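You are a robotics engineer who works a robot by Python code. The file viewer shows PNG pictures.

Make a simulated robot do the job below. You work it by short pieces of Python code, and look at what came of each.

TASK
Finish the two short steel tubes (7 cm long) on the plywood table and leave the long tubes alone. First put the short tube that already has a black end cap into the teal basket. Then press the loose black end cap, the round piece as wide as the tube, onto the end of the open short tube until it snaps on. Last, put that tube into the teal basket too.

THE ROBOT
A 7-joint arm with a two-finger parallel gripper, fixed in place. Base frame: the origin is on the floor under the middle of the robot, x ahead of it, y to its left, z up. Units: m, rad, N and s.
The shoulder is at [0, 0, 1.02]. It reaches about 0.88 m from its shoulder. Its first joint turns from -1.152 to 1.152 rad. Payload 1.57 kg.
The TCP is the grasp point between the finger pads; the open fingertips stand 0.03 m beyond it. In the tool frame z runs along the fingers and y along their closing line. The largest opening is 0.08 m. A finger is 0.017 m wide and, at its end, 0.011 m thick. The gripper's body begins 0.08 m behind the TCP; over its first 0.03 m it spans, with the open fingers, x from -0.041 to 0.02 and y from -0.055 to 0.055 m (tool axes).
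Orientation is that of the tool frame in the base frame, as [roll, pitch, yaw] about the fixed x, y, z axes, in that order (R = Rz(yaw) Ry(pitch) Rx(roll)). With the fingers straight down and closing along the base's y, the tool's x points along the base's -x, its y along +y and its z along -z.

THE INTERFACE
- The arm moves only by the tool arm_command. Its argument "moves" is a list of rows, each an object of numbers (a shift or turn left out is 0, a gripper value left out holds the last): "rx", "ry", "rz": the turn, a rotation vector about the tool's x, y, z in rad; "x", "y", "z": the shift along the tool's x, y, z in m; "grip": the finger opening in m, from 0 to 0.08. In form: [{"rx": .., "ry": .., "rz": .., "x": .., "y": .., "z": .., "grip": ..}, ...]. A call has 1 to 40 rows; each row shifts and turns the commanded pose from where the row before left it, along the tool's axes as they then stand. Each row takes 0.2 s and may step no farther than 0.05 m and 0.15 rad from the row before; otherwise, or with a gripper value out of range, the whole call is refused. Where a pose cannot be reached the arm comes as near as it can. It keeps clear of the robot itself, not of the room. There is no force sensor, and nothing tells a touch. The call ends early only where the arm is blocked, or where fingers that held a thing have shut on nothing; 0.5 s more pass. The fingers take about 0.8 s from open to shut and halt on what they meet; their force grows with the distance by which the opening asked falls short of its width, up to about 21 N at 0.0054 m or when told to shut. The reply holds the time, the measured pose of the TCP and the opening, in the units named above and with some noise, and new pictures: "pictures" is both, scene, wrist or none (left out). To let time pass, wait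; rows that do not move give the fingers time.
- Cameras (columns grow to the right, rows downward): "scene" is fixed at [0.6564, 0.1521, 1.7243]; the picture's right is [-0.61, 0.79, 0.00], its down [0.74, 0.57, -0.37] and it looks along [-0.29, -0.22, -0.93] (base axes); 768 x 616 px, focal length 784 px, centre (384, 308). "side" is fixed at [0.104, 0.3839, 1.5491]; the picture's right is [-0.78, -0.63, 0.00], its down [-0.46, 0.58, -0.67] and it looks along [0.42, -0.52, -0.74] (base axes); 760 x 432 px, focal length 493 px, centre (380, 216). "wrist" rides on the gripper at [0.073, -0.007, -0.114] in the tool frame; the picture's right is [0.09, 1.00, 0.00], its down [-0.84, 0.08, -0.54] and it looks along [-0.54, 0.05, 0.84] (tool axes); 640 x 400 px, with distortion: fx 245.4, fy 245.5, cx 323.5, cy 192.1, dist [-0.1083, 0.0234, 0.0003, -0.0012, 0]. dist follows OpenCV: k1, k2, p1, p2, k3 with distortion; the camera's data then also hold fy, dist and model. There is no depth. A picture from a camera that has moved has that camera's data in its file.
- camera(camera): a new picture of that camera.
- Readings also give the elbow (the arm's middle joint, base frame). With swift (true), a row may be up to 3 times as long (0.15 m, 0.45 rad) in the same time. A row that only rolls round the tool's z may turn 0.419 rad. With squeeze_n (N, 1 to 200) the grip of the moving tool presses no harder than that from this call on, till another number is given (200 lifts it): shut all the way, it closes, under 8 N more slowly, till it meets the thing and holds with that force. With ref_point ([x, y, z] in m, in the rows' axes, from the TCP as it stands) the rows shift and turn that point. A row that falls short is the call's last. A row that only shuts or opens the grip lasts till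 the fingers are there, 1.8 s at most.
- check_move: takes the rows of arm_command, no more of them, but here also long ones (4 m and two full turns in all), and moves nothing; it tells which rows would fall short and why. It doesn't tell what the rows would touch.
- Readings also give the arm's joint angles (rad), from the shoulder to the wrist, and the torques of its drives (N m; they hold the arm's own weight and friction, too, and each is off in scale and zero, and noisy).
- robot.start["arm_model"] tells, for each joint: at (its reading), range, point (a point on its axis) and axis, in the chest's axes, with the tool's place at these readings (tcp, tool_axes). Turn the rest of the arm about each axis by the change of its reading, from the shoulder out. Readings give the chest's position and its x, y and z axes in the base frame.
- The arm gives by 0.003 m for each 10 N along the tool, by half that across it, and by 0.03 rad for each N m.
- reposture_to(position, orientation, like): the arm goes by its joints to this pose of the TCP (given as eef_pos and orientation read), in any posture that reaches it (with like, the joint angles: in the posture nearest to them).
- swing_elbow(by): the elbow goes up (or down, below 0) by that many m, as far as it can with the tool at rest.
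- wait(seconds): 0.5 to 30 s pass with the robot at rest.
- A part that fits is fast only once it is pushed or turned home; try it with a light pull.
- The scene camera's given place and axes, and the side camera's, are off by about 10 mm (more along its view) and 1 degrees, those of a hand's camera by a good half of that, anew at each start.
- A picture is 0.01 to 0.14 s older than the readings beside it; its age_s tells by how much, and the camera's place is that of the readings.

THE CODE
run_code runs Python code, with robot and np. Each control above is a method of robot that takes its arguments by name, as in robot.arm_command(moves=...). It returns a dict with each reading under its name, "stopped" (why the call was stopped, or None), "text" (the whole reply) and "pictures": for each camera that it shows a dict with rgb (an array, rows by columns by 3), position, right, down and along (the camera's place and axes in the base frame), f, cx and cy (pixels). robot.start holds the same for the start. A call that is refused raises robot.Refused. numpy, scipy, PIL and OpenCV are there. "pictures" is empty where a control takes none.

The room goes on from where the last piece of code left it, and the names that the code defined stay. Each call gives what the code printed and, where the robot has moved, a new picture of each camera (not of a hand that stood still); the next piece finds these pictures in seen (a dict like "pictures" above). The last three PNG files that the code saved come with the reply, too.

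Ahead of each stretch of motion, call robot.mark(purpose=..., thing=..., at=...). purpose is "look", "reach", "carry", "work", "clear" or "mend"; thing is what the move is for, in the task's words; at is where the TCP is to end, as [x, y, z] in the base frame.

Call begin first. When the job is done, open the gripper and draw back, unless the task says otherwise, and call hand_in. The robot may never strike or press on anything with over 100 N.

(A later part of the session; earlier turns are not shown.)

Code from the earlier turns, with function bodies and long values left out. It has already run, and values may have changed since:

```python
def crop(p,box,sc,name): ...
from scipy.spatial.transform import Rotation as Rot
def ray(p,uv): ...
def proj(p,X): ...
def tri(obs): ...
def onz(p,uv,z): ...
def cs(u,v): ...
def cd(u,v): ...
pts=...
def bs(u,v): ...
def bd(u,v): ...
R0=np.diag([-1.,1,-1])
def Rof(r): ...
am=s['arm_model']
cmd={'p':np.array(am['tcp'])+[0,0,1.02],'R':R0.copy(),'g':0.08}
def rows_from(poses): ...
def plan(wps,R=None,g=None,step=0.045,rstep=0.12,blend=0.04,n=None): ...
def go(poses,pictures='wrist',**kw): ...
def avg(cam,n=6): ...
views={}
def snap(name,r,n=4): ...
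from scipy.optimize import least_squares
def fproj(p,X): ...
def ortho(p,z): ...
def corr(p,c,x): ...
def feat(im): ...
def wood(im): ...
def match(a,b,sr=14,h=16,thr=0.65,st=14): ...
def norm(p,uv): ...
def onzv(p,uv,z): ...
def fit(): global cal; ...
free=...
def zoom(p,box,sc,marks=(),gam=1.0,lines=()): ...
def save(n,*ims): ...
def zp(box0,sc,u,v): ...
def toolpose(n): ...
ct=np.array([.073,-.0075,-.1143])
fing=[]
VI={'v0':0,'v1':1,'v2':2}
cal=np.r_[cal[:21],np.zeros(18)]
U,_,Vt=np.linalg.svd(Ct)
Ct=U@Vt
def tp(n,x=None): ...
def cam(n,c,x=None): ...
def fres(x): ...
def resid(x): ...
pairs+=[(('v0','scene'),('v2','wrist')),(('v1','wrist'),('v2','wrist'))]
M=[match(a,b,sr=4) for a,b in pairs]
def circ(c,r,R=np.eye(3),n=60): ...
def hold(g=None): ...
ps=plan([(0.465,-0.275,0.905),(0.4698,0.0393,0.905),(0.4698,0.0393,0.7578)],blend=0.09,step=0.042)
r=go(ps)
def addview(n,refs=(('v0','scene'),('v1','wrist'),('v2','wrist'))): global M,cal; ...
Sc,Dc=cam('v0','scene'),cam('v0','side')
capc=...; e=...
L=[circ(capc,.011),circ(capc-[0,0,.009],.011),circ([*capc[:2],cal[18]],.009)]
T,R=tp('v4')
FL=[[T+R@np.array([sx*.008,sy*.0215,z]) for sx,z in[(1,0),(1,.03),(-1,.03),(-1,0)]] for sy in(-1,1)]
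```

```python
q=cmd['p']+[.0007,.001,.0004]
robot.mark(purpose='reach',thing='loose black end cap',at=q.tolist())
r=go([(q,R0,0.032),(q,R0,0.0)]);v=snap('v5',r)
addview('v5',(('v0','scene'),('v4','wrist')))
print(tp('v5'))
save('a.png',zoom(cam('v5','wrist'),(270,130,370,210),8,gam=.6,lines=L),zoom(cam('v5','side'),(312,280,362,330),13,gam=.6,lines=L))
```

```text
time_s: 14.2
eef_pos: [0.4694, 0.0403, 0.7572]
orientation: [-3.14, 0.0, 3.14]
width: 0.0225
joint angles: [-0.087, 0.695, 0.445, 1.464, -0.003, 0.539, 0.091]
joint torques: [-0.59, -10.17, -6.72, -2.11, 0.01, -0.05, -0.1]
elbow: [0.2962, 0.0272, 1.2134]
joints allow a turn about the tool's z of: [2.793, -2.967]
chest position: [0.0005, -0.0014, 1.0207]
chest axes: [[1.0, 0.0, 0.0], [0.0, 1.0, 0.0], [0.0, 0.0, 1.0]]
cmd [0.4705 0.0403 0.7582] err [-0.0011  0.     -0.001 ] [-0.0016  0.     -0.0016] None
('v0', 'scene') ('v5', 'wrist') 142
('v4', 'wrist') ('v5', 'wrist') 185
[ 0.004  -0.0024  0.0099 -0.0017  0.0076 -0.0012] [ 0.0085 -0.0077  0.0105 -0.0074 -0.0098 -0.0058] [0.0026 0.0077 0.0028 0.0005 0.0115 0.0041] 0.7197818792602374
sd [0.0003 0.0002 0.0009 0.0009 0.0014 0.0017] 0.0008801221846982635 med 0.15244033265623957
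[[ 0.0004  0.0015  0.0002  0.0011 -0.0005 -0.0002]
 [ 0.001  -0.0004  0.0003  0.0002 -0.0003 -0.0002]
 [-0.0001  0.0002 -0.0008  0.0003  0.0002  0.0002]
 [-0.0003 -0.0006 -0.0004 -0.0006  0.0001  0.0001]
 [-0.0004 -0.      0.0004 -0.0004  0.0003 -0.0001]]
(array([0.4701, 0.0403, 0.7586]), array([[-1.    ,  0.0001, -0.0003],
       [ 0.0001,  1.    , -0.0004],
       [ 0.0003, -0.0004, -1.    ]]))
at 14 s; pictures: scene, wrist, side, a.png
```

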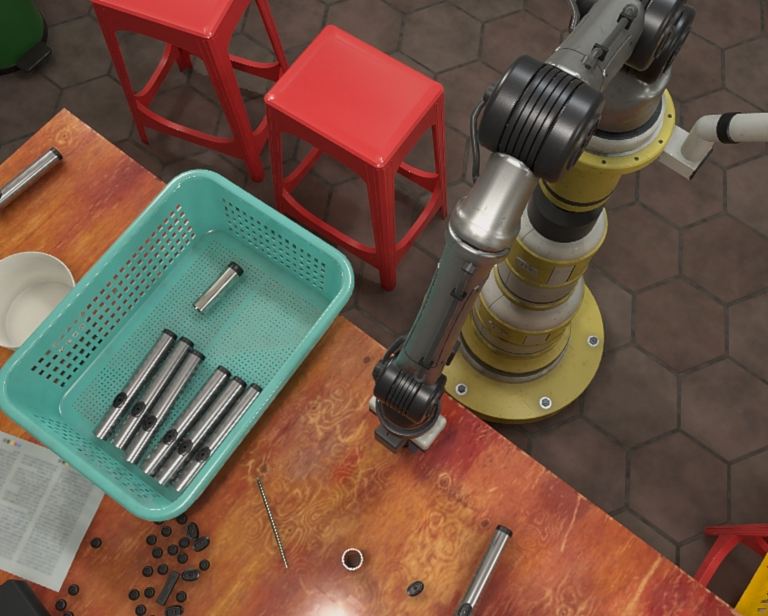

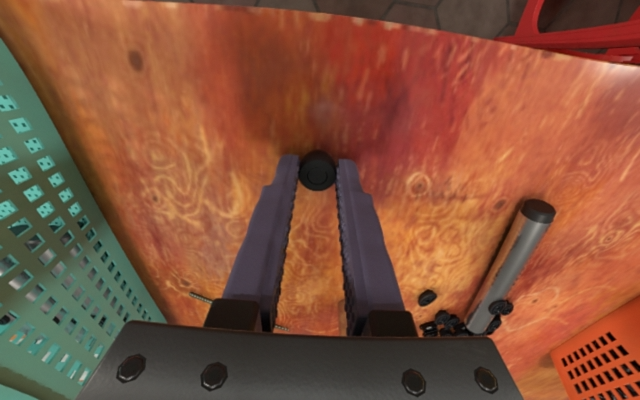

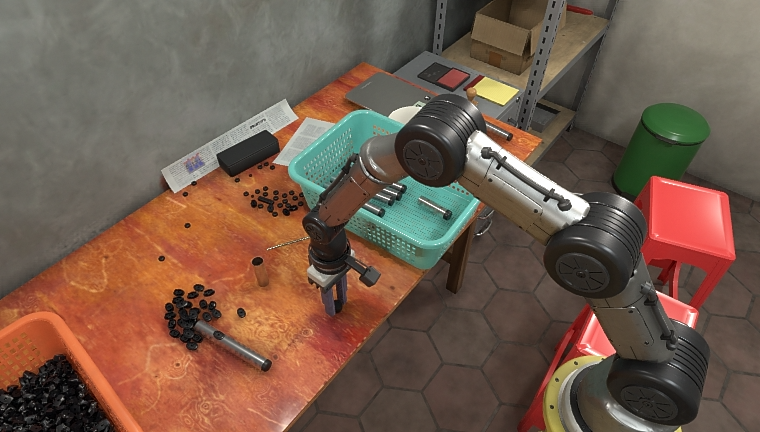

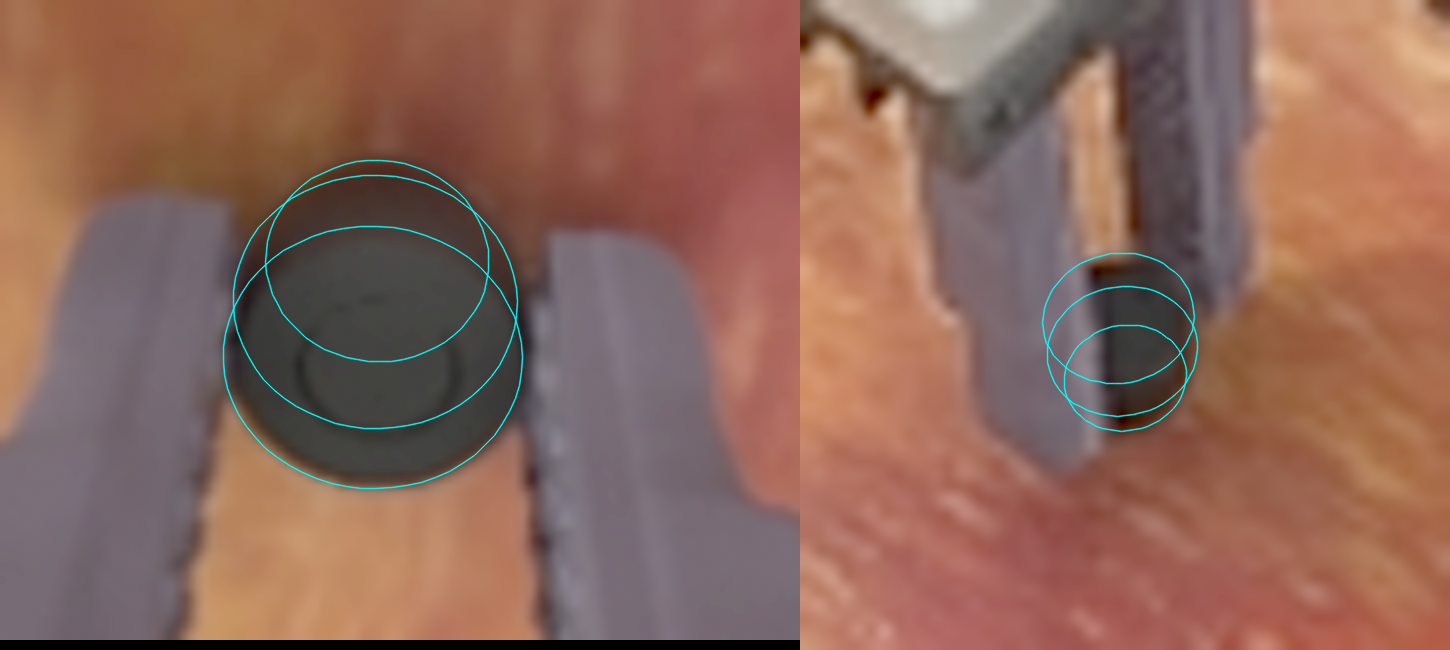

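```python
Sc,Dc=cam('v0','scene'),cam('v0','side')
tubec,e=tri([(Sc,pts['tubetop'][0]),(Dc,pts['tubetop'][1]),(cam('v1','wrist'),zp((120,20),3,375,825))]);print(tubec,e)
robot.mark(purpose='carry',thing='loose black end cap',at=[tubec[0],tubec[1],0.832])
ps=plan([(0.48,0.043,0.878),(tubec[0],tubec[1],0.878)],blend=0.08,step=0.035)
print(robot.check_move(moves=rows_from(ps+[(np.array([tubec[0],tubec[1],0.80]),R0,None)]))['text'])
r=go(ps);v=snap('v6',r)
addview('v6',(('v0','scene'),('v0','side'),('v1','wrist')))
print(tp('v6'))
LT=[circ(tubec,.011),circ([*tubec[:2],cal[18]],.011)]
save('a.png',zoom(cam('v6','wrist'),(280,90,360,200),9,gam=.6,lines=LT),zoom(cam('v6','wrist'),(280,90,360,200),9,gam=.6))
save('b.png',zoom(cam('v6','side'),(220,200,290,295),11,gam=.6,lines=LT))
```

```text
[0.6259 0.0845 0.7894] [0.0002, 0.0004, 0.0003]
every row is in reach
time_s: 16.5
eef_pos: [0.6258, 0.0839, 0.8784]
orientation: [-3.14, 0.0, 3.14]
width: 0.0225
joint angles: [-0.134, 1.098, 0.037, 0.728, -0.002, 1.279, 0.136]
joint torques: [-0.78, -13.12, -8.07, -3.44, 0.05, -0.14, -0.04]
elbow: [0.3427, 0.0445, 1.1551]
joints allow a turn about the tool's z of: [2.793, -3.142]
chest position: [0.0005, -0.0014, 1.0207]
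chest axes: [[1.0, 0.0, 0.0], [0.0, 1.0, 0.0], [0.0, 0.0, 1.0]]
cmd [0.6259 0.0845 0.878 ] err [-0.0001 -0.0006  0.0004] [-0.0016  0.     -0.0016] None
('v0', 'scene') ('v6', 'wrist') 127
('v0', 'side') ('v6', 'wrist') 273
('v1', 'wrist') ('v6', 'wrist') 114
[ 0.004  -0.0024  0.0098 -0.0017  0.0077 -0.0017] [ 0.0086 -0.0075  0.0098 -0.0073 -0.0101 -0.0063] [0.0026 0.0076 0.0023 0.0005 0.0113 0.0036] 0.7195146268724282
sd [0.0003 0.0002 0.0009 0.0008 0.0014 0.0017] 0.0008613259054762839 med 0.15312605980172256
[[ 0.0007  0.0013  0.0002  0.0012 -0.0004 -0.0002]
 [ 0.0012 -0.0002  0.0001  0.0004 -0.0003 -0.0002]
 [-0.      0.0004 -0.0011  0.0004  0.0002  0.0002]
 [-0.0001 -0.0006 -0.0007 -0.0005  0.0001  0.0001]
 [-0.0003  0.0001  0.0002 -0.0003  0.0003 -0.0001]
 [-0.0011 -0.0003  0.0009 -0.0008 -0.0001  0.0002]]
(array([0.6248, 0.0842, 0.8789]), array([[-1.    , -0.0002,  0.0001],
       [-0.0002,  1.    , -0.0008],
       [-0.0001, -0.0008, -1.    ]]))
at 16 s; pictures: scene, wrist, side, a.png, b.png
```

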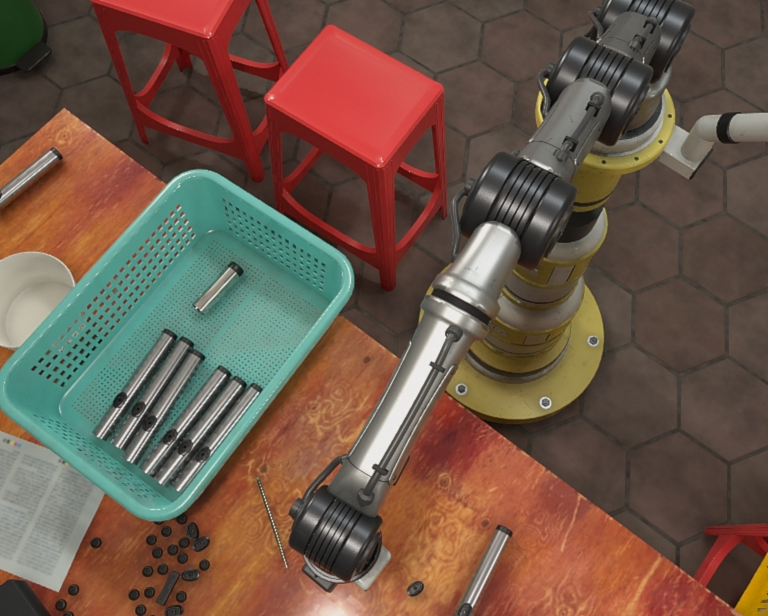

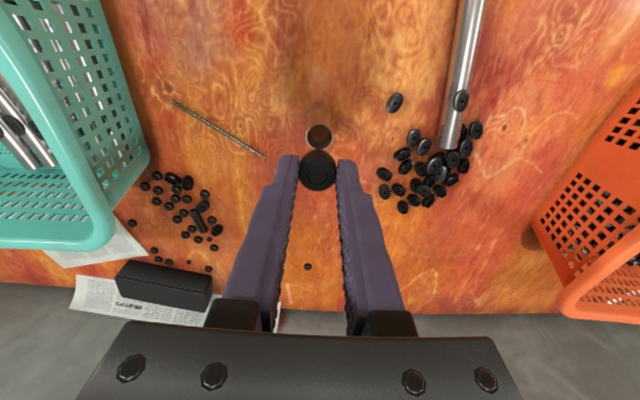

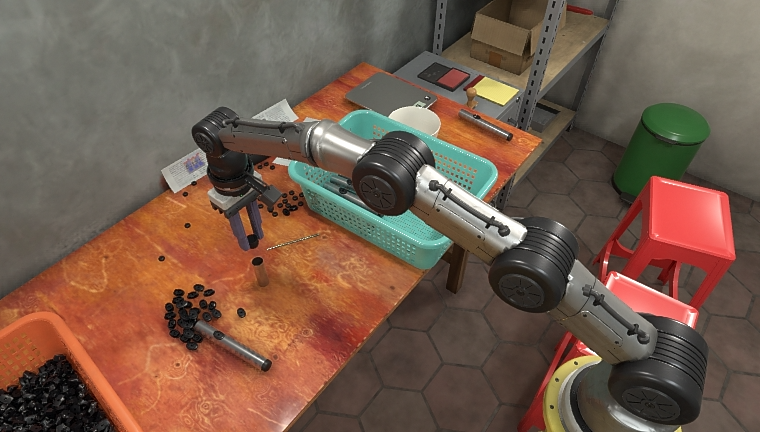

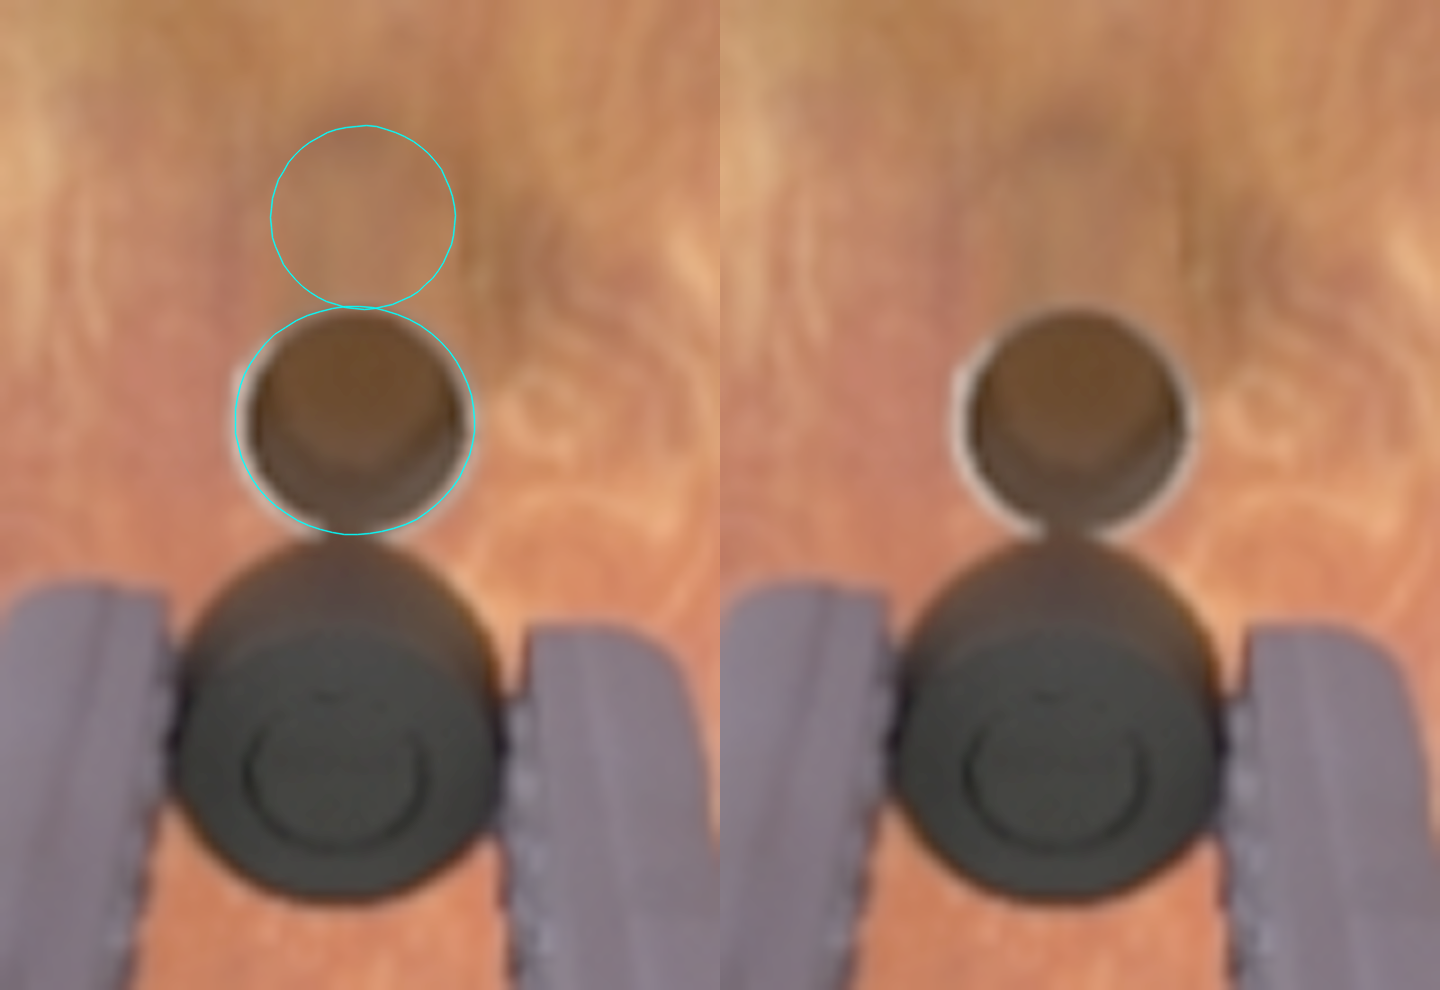

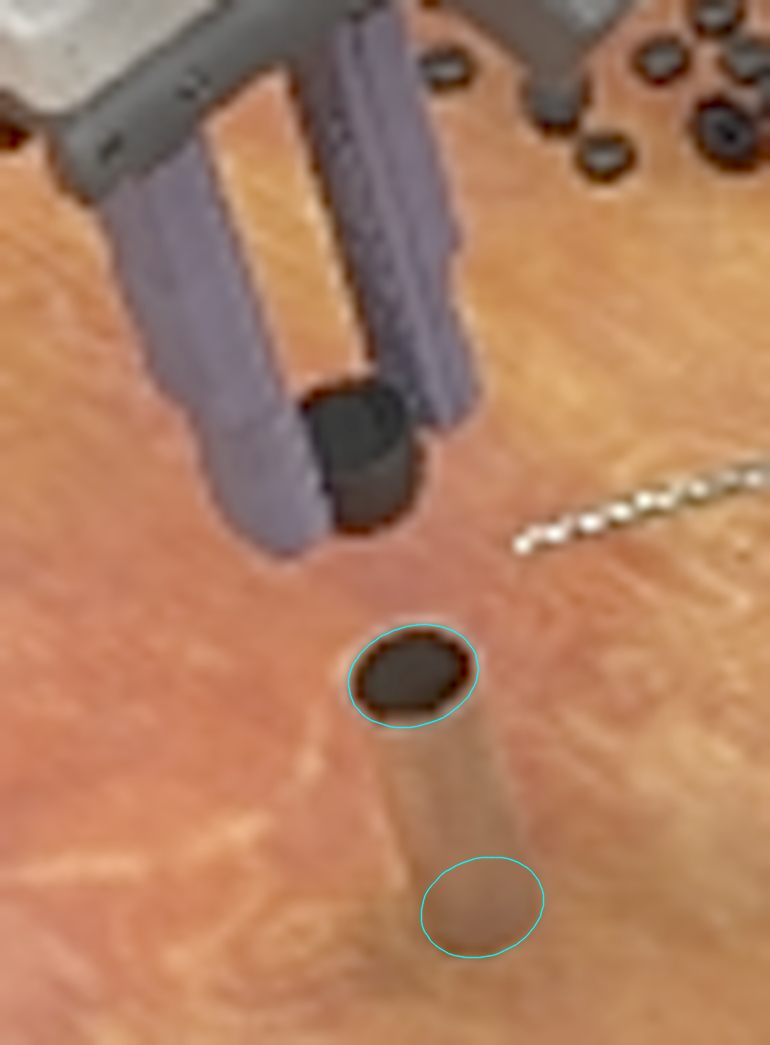

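```python
w=cam('v6','wrist');T,R=tp('v6')
tubec,e=tri([(cam('v0','scene'),pts['tubetop'][0]),(cam('v0','side'),zp((220,200),11,411,674)),(w,zp((280,90),9,356,419))]);print(tubec,e)
cp,e=tri([(w,zp((280,90),9,337,764)),(cam('v6','side'),zp((220,200),11,350,424))]);print(cp-T,e)
cp=onz(w,zp((280,90),9,337,764),T[2]-.0223);capt=R.T@(cp-T);print(cp-T,capt)
q=np.array([tubec[0]-(cp-T)[0]+.0007,tubec[1]-(cp-T)[1]+.0002,0.8315]);print(q)
r=go(plan([q],step=0.02));v=snap('v7',r)
def localize(n,refs=(('v0','scene'),('v6','wrist'))):
    global cal
    VI[n]=len(VI);cal=np.r_[cal,np.zeros(6)]
    for sr in (8,3):
        mm=[match(a,(n,'wrist'),sr=sr) for a in refs]
        def f(d):
            x=np.r_[cal[:-6],d]
            return np.concatenate([((onzv(cam(*a,x),ua,x[18])-onzv(cam(*b,x),ub,x[18]))[:,:2]/.0003).ravel() for a,b,ua,ub in mm if len(ua)])
        cal[-6:]=least_squares(f,cal[-6:].copy(),loss='soft_l1',x_scale=.001).x
    print(n,'pose',tp(n)[0],'dev',cal[-6:])
localize('v7');T,R=tp('v7');c=T+R@capt;print('cap top - tube top',c-tubec)
def capL(n):
    T,R=tp(n);c=T+R@capt;return [circ(c,.011,R),circ(c+R[:,2]*.0162,.009,R)]
LT=[circ(tubec,.011),circ([*tubec[:2],cal[18]],.011)]
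save('a.png',zoom(cam('v7','wrist'),(280,100,360,200),9,gam=.6,lines=LT+capL('v7')),zoom(cam('v7','side'),(230,225,285,295),13,gam=.6,lines=LT+capL('v7')))
```

```text
[0.626  0.0847 0.7896] [0.0003, 0.0003, 0.0005]
[-0.0017 -0.0001 -0.0196] [0.0001, 0.0001]
[-0.0001 -0.     -0.0223] [0.0001 0.     0.0223]
[0.6268 0.0849 0.8315]
time_s: 17.8
eef_pos: [0.6276, 0.0854, 0.8324]
orientation: [-3.14, 0.0, 3.14]
width: 0.0225
joint angles: [-0.136, 1.148, 0.07, 0.724, -0.002, 1.197, 0.138]
joint torques: [-0.99, -12.88, -8.07, -3.46, -0.02, -0.15, 0.0]
elbow: [0.3472, 0.0474, 1.1322]
joints allow a turn about the tool's z of: [2.793, -3.142]
chest position: [0.0005, -0.0014, 1.0207]
chest axes: [[1.0, 0.0, 0.0], [0.0, 1.0, 0.0], [0.0, 0.0, 1.0]]
cmd [0.6268 0.0849 0.8315] err [0.0008 0.0005 0.0009] [-0.0016  0.     -0.0016] None
('v0', 'scene') ('v7', 'wrist') 114
('v6', 'wrist') ('v7', 'wrist') 242
('v0', 'scene') ('v7', 'wrist') 108
('v6', 'wrist') ('v7', 'wrist') 247
v7 pose [0.627  0.0853 0.8323] dev [ 0.0002  0.0004  0.0008 -0.0005 -0.0001 -0.0001]
cap top - tube top [0.0009 0.0006 0.0204]
at 18 s; pictures: scene, wrist, side, a.png
```

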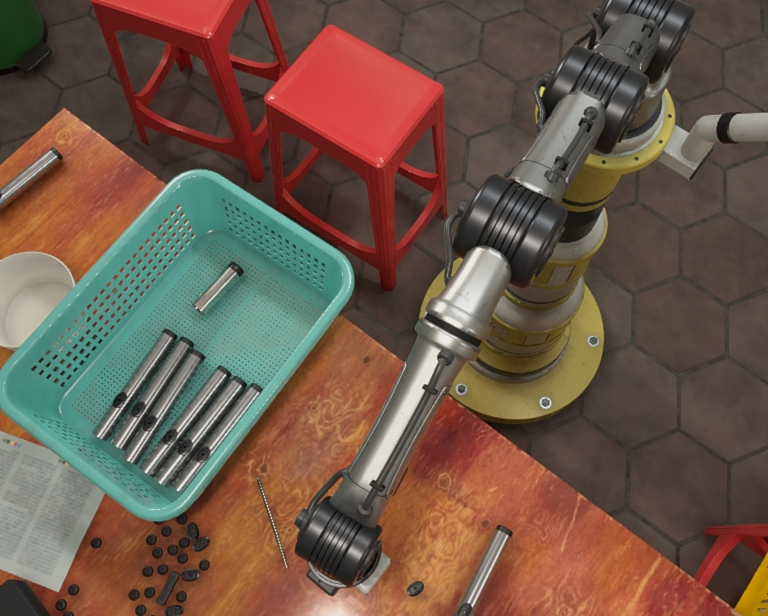

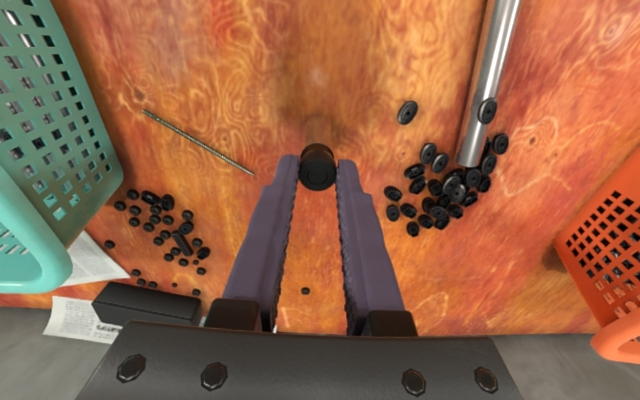

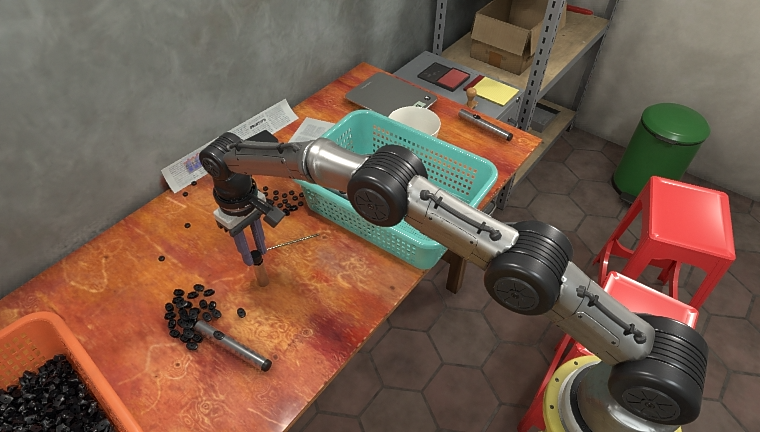

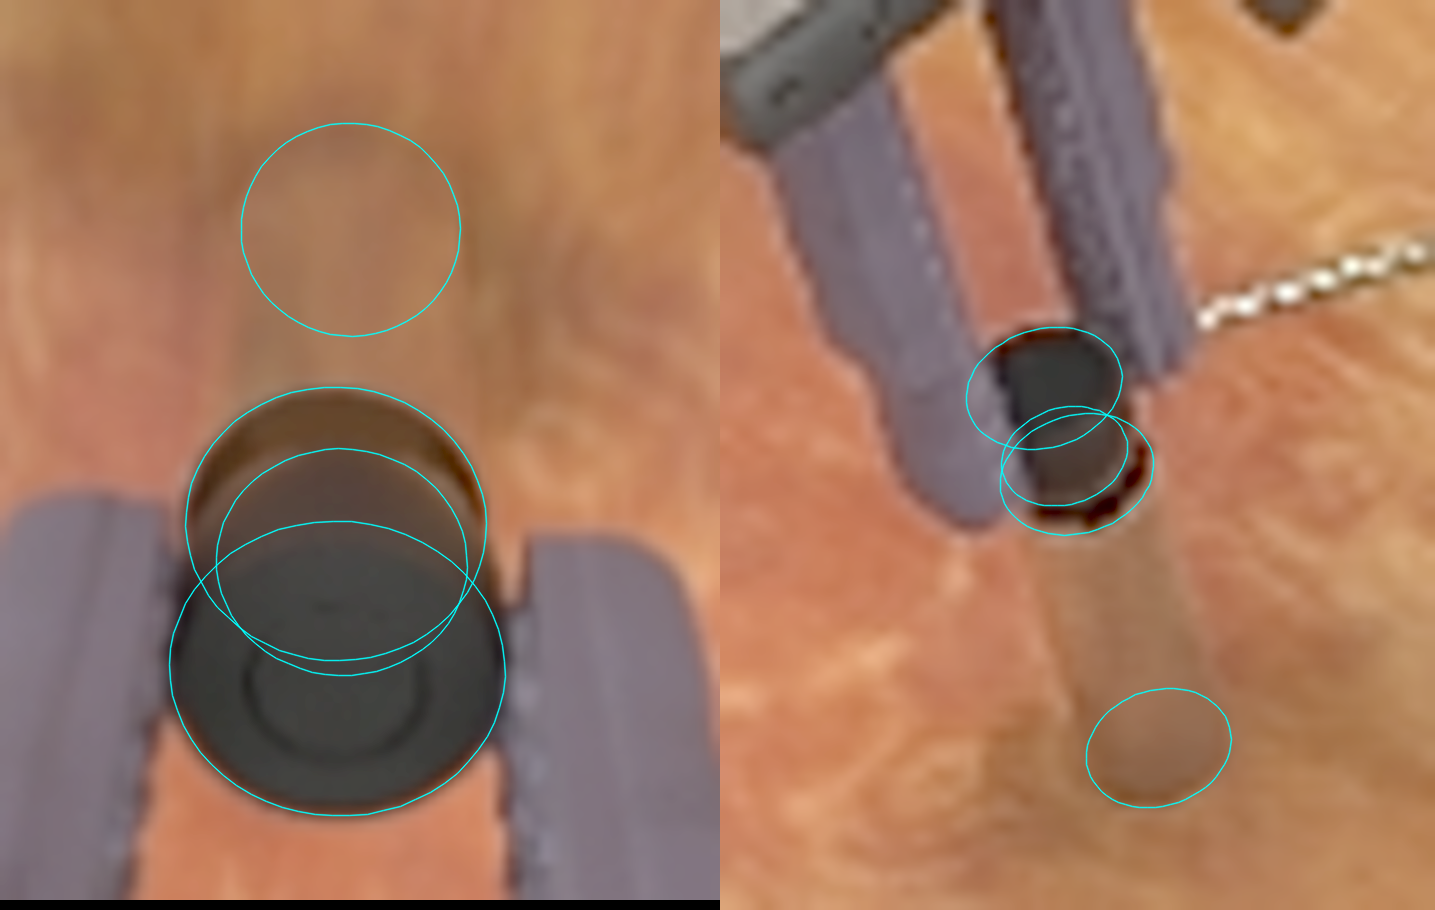

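```python
q=cmd['p']+[-.0008,-.0005,0]
robot.mark(purpose='work',thing='loose black end cap',at=[q[0],q[1],0.816])
def at(z,g=None):return (np.array([q[0],q[1],z]),R0,g)
r=go([at(z) for z in(0.830,0.828,0.826,0.824,0.822,0.820)]);v=snap('v8',r)
def check(n):
    localize(n,(('v0','scene'),('v6','wrist'),('v7','wrist')));T,R=tp(n);print('cap top - tube top',T+R@capt-tubec)
    save('a.png',zoom(cam(n,'wrist'),(280,100,360,200),9,gam=.6,lines=LT+capL(n)),zoom(cam(n,'side'),(230,225,285,295),13,gam=.6,lines=LT+capL(n)))
    save('b.png',zoom(cam(n,'wrist'),(280,100,360,200),9,gam=.6),zoom(cam(n,'side'),(230,225,285,295),13,gam=.6))
check('v8')
```

```text
time_s: 19.1
eef_pos: [0.6265, 0.0858, 0.8262]
orientation: [3.141, 0.004, -3.14]
width: 0.0225
joint angles: [-0.134, 1.148, 0.08, 0.733, -0.002, 1.176, 0.136]
joint torques: [-0.09, -8.54, -5.69, -2.33, -0.07, -0.38, -0.09]
elbow: [0.3507, 0.0474, 1.1282]
joints allow a turn about the tool's z of: [2.793, -3.142]
chest position: [0.0004, -0.0014, 1.0207]
chest axes: [[1.0, 0.0, 0.0001], [0.0, 1.0, 0.0], [-0.0001, 0.0, 1.0]]
cmd [0.626  0.0844 0.82  ] err [0.0005 0.0014 0.0062] [ 0.0006 -0.004   0.0016] None
('v0', 'scene') ('v8', 'wrist') 103
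('v6', 'wrist') ('v8', 'wrist') 183
('v7', 'wrist') ('v8', 'wrist') 183
('v0', 'scene') ('v8', 'wrist') 103
('v6', 'wrist') ('v8', 'wrist') 239
('v7', 'wrist') ('v8', 'wrist') 242
v8 pose [0.6264 0.0846 0.826 ] dev [ 0.0005  0.0002  0.006   0.0005 -0.0038  0.0002]
cap top - tube top [ 0.0004 -0.      0.0141]
at 19 s; pictures: scene, wrist, side, a.png, b.png
```

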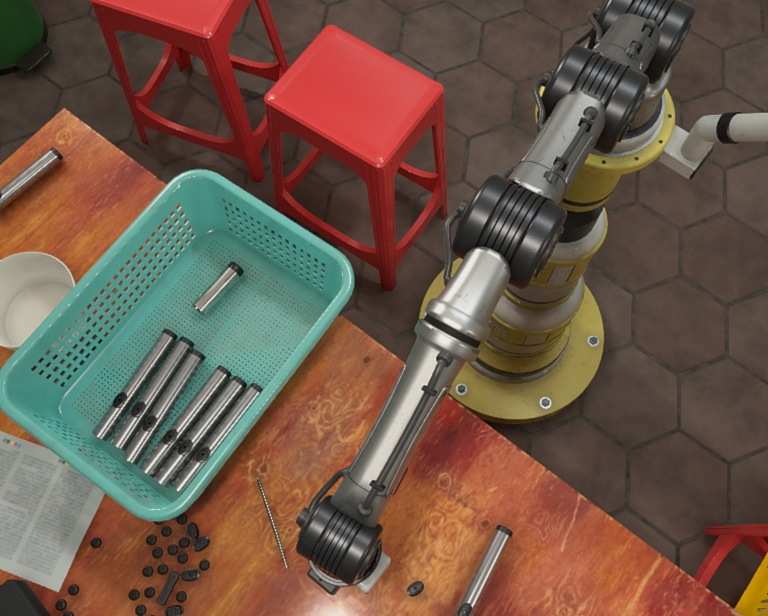

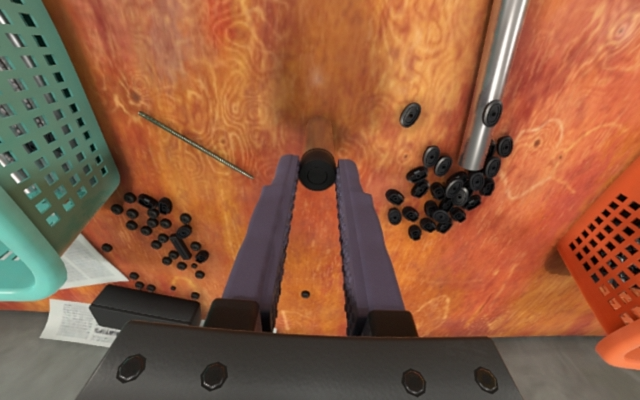

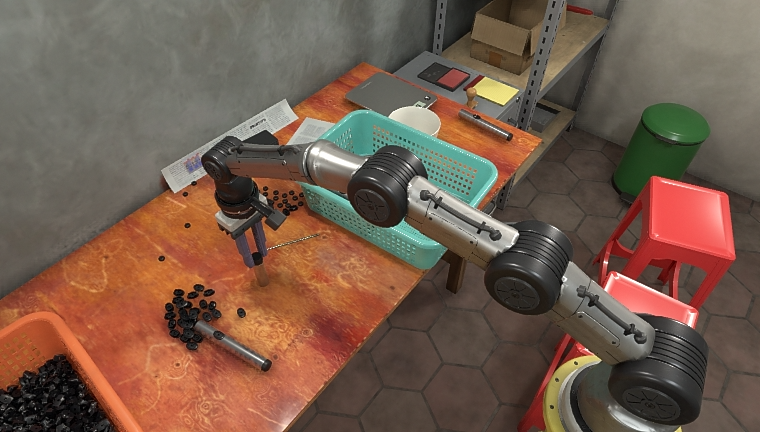

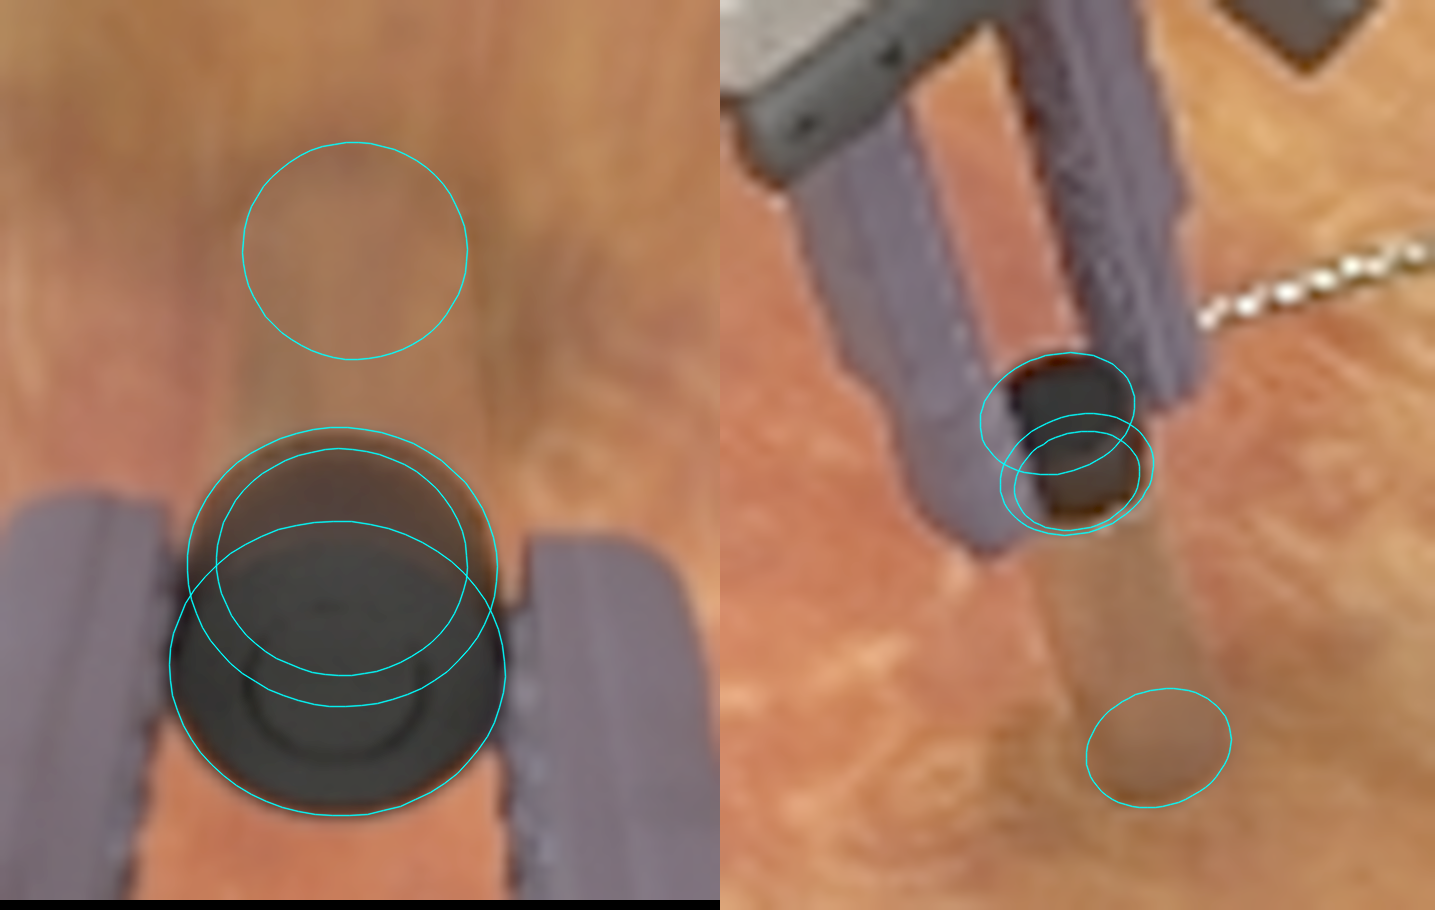

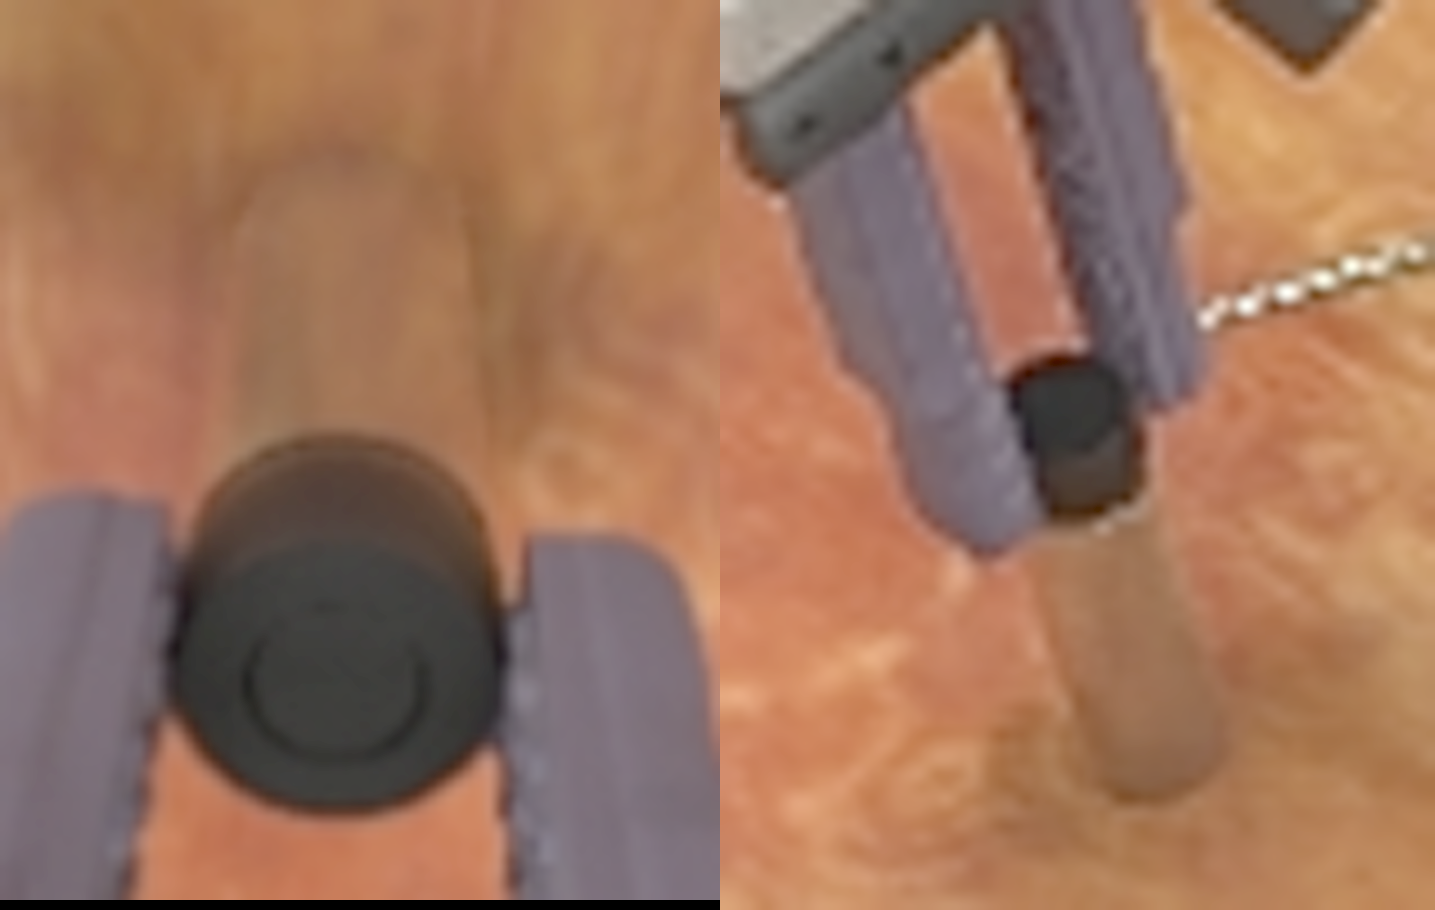

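```python
r=go([at(z) for z in(0.818,0.816,0.814)]);v=snap('v9',r);check('v9')
```

```text
time_s: 20.0
eef_pos: [0.6275, 0.085, 0.8215]
orientation: [-3.141, 0.006, 3.141]
width: 0.0226
joint angles: [-0.136, 1.155, 0.082, 0.73, -0.002, 1.168, 0.136]
joint torques: [-0.38, -6.78, -3.57, -1.23, 0.1, -0.51, -0.02]
elbow: [0.3479, 0.0482, 1.1238]
joints allow a turn about the tool's z of: [2.793, -3.142]
chest position: [0.0003, -0.0014, 1.0207]
chest axes: [[1.0, 0.0, 0.0002], [0.0, 1.0, 0.0], [-0.0002, 0.0, 1.0]]
cmd [0.626  0.0844 0.814 ] err [0.0015 0.0006 0.0075] [-0.0006 -0.006  -0.0006] None
('v0', 'scene') ('v9', 'wrist') 81
('v6', 'wrist') ('v9', 'wrist') 98
('v7', 'wrist') ('v9', 'wrist') 98
('v0', 'scene') ('v9', 'wrist') 100
('v6', 'wrist') ('v9', 'wrist') 235
('v7', 'wrist') ('v9', 'wrist') 241
v9 pose [0.6276 0.0848 0.8223] dev [ 0.0017  0.0004  0.0083  0.0002 -0.0079  0.    ]
cap top - tube top [0.0017 0.0001 0.0104]
at 20 s; pictures: scene, wrist, side, a.png, b.png
```

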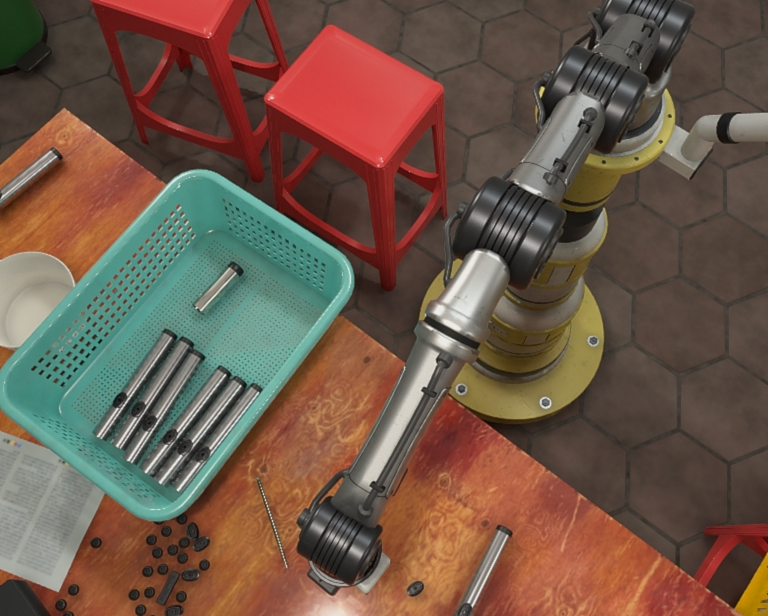

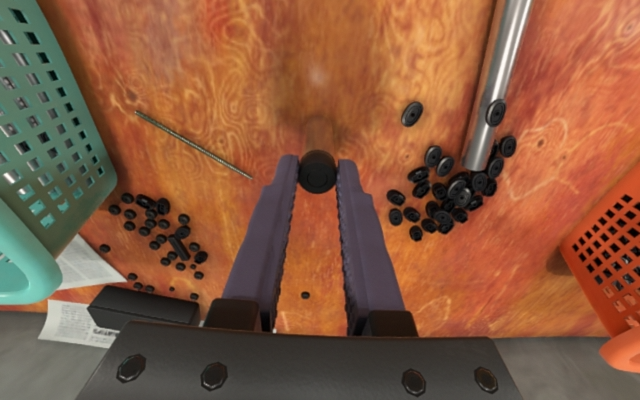

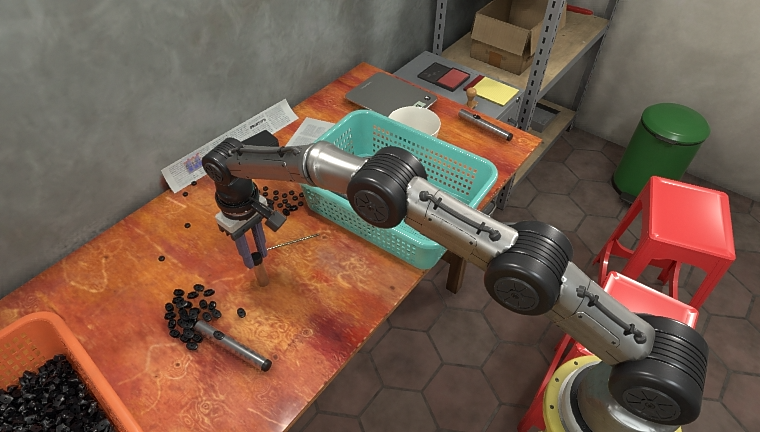

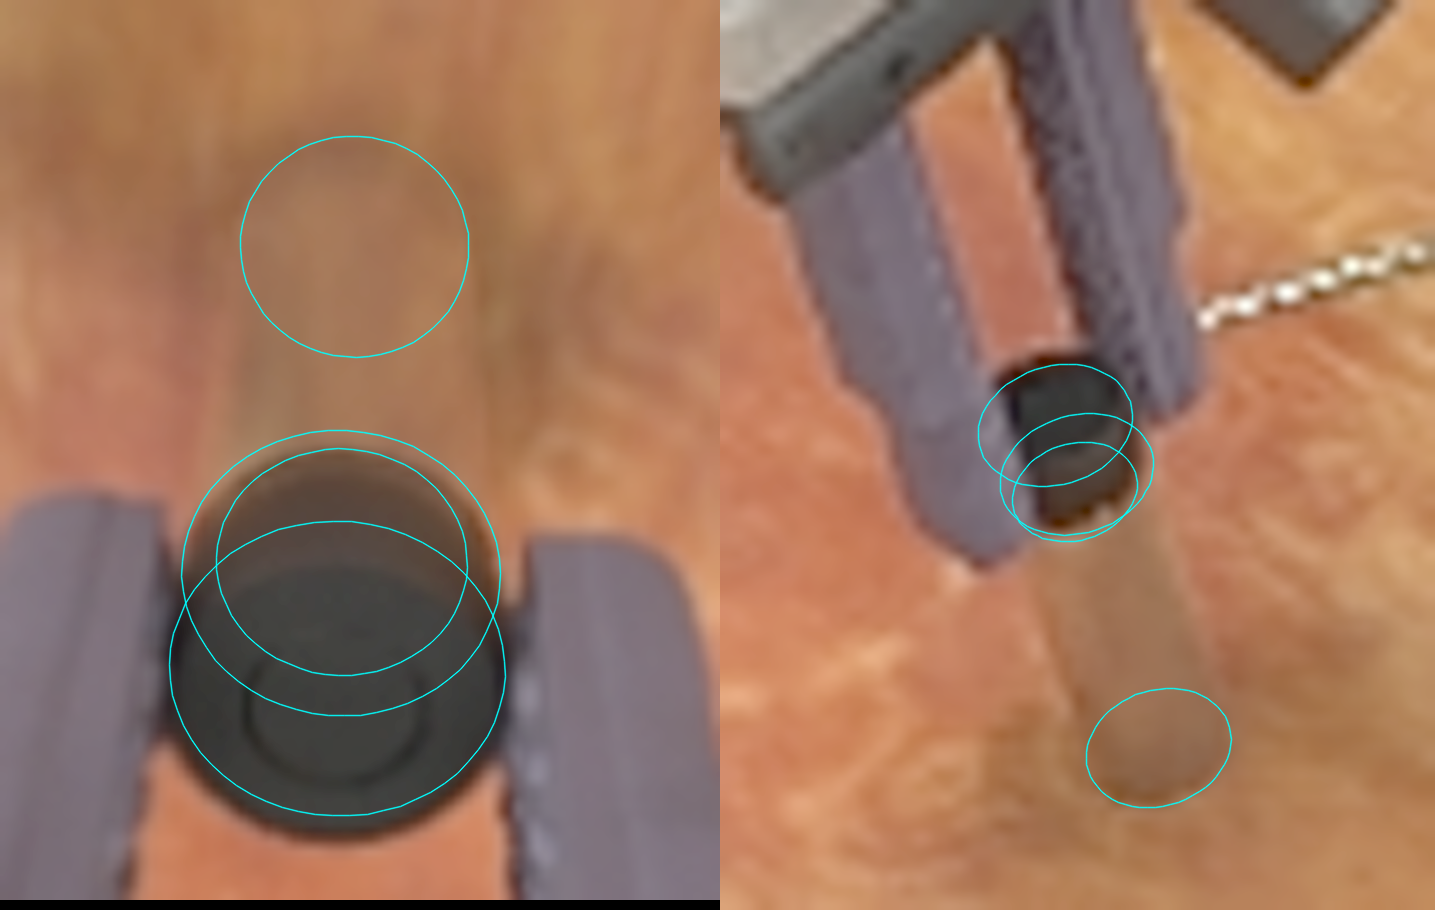

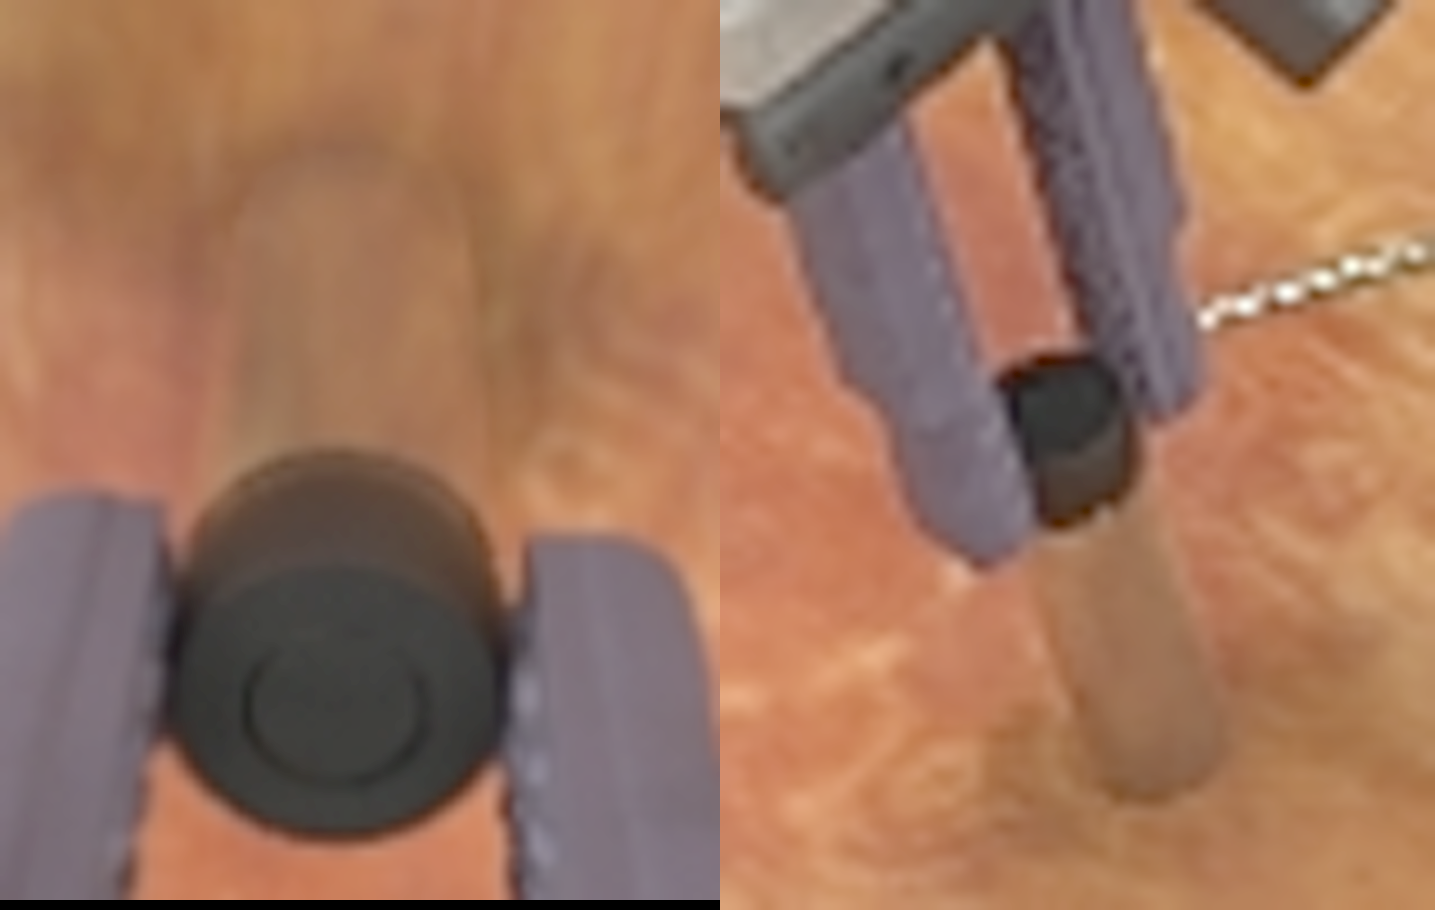

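```python
for n,uw,us in [('v7',(337,673),(1047-720,386)),('v8',(337,675),(1060-720,412)),('v9',(337,700),(1056-720,410))]:
    print(n,*[x for x in tri([(cam(n,'wrist'),zp((280,100),9,*uw)),(cam(n,'side'),zp((230,225),13,*us))])])
Rx=np.array([[0,0,1.],[1,0,0],[0,1,0]])
w=cam('v2','wrist');zc=cal[18]+.0112
for uv in [(886,288),(853,711),(893,192)]:print(onz(w,zp((100,60),4,*uv),zc+.011))
Sc=cam('v0','scene')
for uv in [(772,462),(938,238),(963,200)]:print(onz(Sc,cs(*uv),zc+.011))
LL=[circ([x,.15,zc],.011,Rx) for x in(.391,.401,.471)]
save('a.png',zoom(w,(280,90,360,250),6,gam=.6,lines=LL),zoom(Sc,(460,428,525,503),13,gam=.6,lines=LL))
save('b.png',*[zoom(cam(n,'side'),(244,242,272,292),16,gam=.5) for n in('v7','v8','v9')])
def fk(qs):
    Rm=np.eye(3);t=np.zeros(3);ax=[];pt=[]
    for a,p_,q0,q1 in zip(am['axis'],am['point'],am['at'],qs):
        a=np.array(a);p_=np.array(p_);ax.append(Rm@a);pt.append(Rm@p_+t)
        Q=Rot.from_rotvec(a/np.linalg.norm(a)*(q1-q0)).as_matrix();t=t+Rm@(p_-Q@p_);Rm=Rm@Q
    T=Rm@np.array(am['tcp'])+t
    return T+[0,0,1.02],np.array([np.cross(a,T-[0,0,.03]-p_) for a,p_ in zip(ax,pt)])
def force(r,ref):
    T,J=fk(r['joint angles']);d=np.array(r['joint torques'])-ref['joint torques'];wt=1/np.array([.4,.4,.3,.2,.1,.1,.1])
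    return np.linalg.lstsq(J*wt[:,None],-d*wt,rcond=None)[0],T
for n in('v8','v9'):print(force(views[n]['r'],views['v7']['r']))
```

```text
v7 [0.6262 0.0852 0.8109] [0.0001, 0.0001]
v8 [0.6259 0.0846 0.8044] [0.0002, 0.0002]
v9 [0.6267 0.0847 0.8045] [0.0003, 0.0003]
[0.4014 0.1498 0.7417]
[0.4709 0.1509 0.7417]
[0.3899 0.1496 0.7417]
[0.4725 0.1495 0.7417]
[0.4023 0.1499 0.7417]
[0.3906 0.1493 0.7417]
(array([-1.2699,  0.44  ,  6.2805]), array([0.6271, 0.0841, 0.826 ]))
(array([-1.5423, -0.2467, 10.268 ]), array([0.6277, 0.0855, 0.8215]))
at 20 s; pictures: a.png, b.png
```

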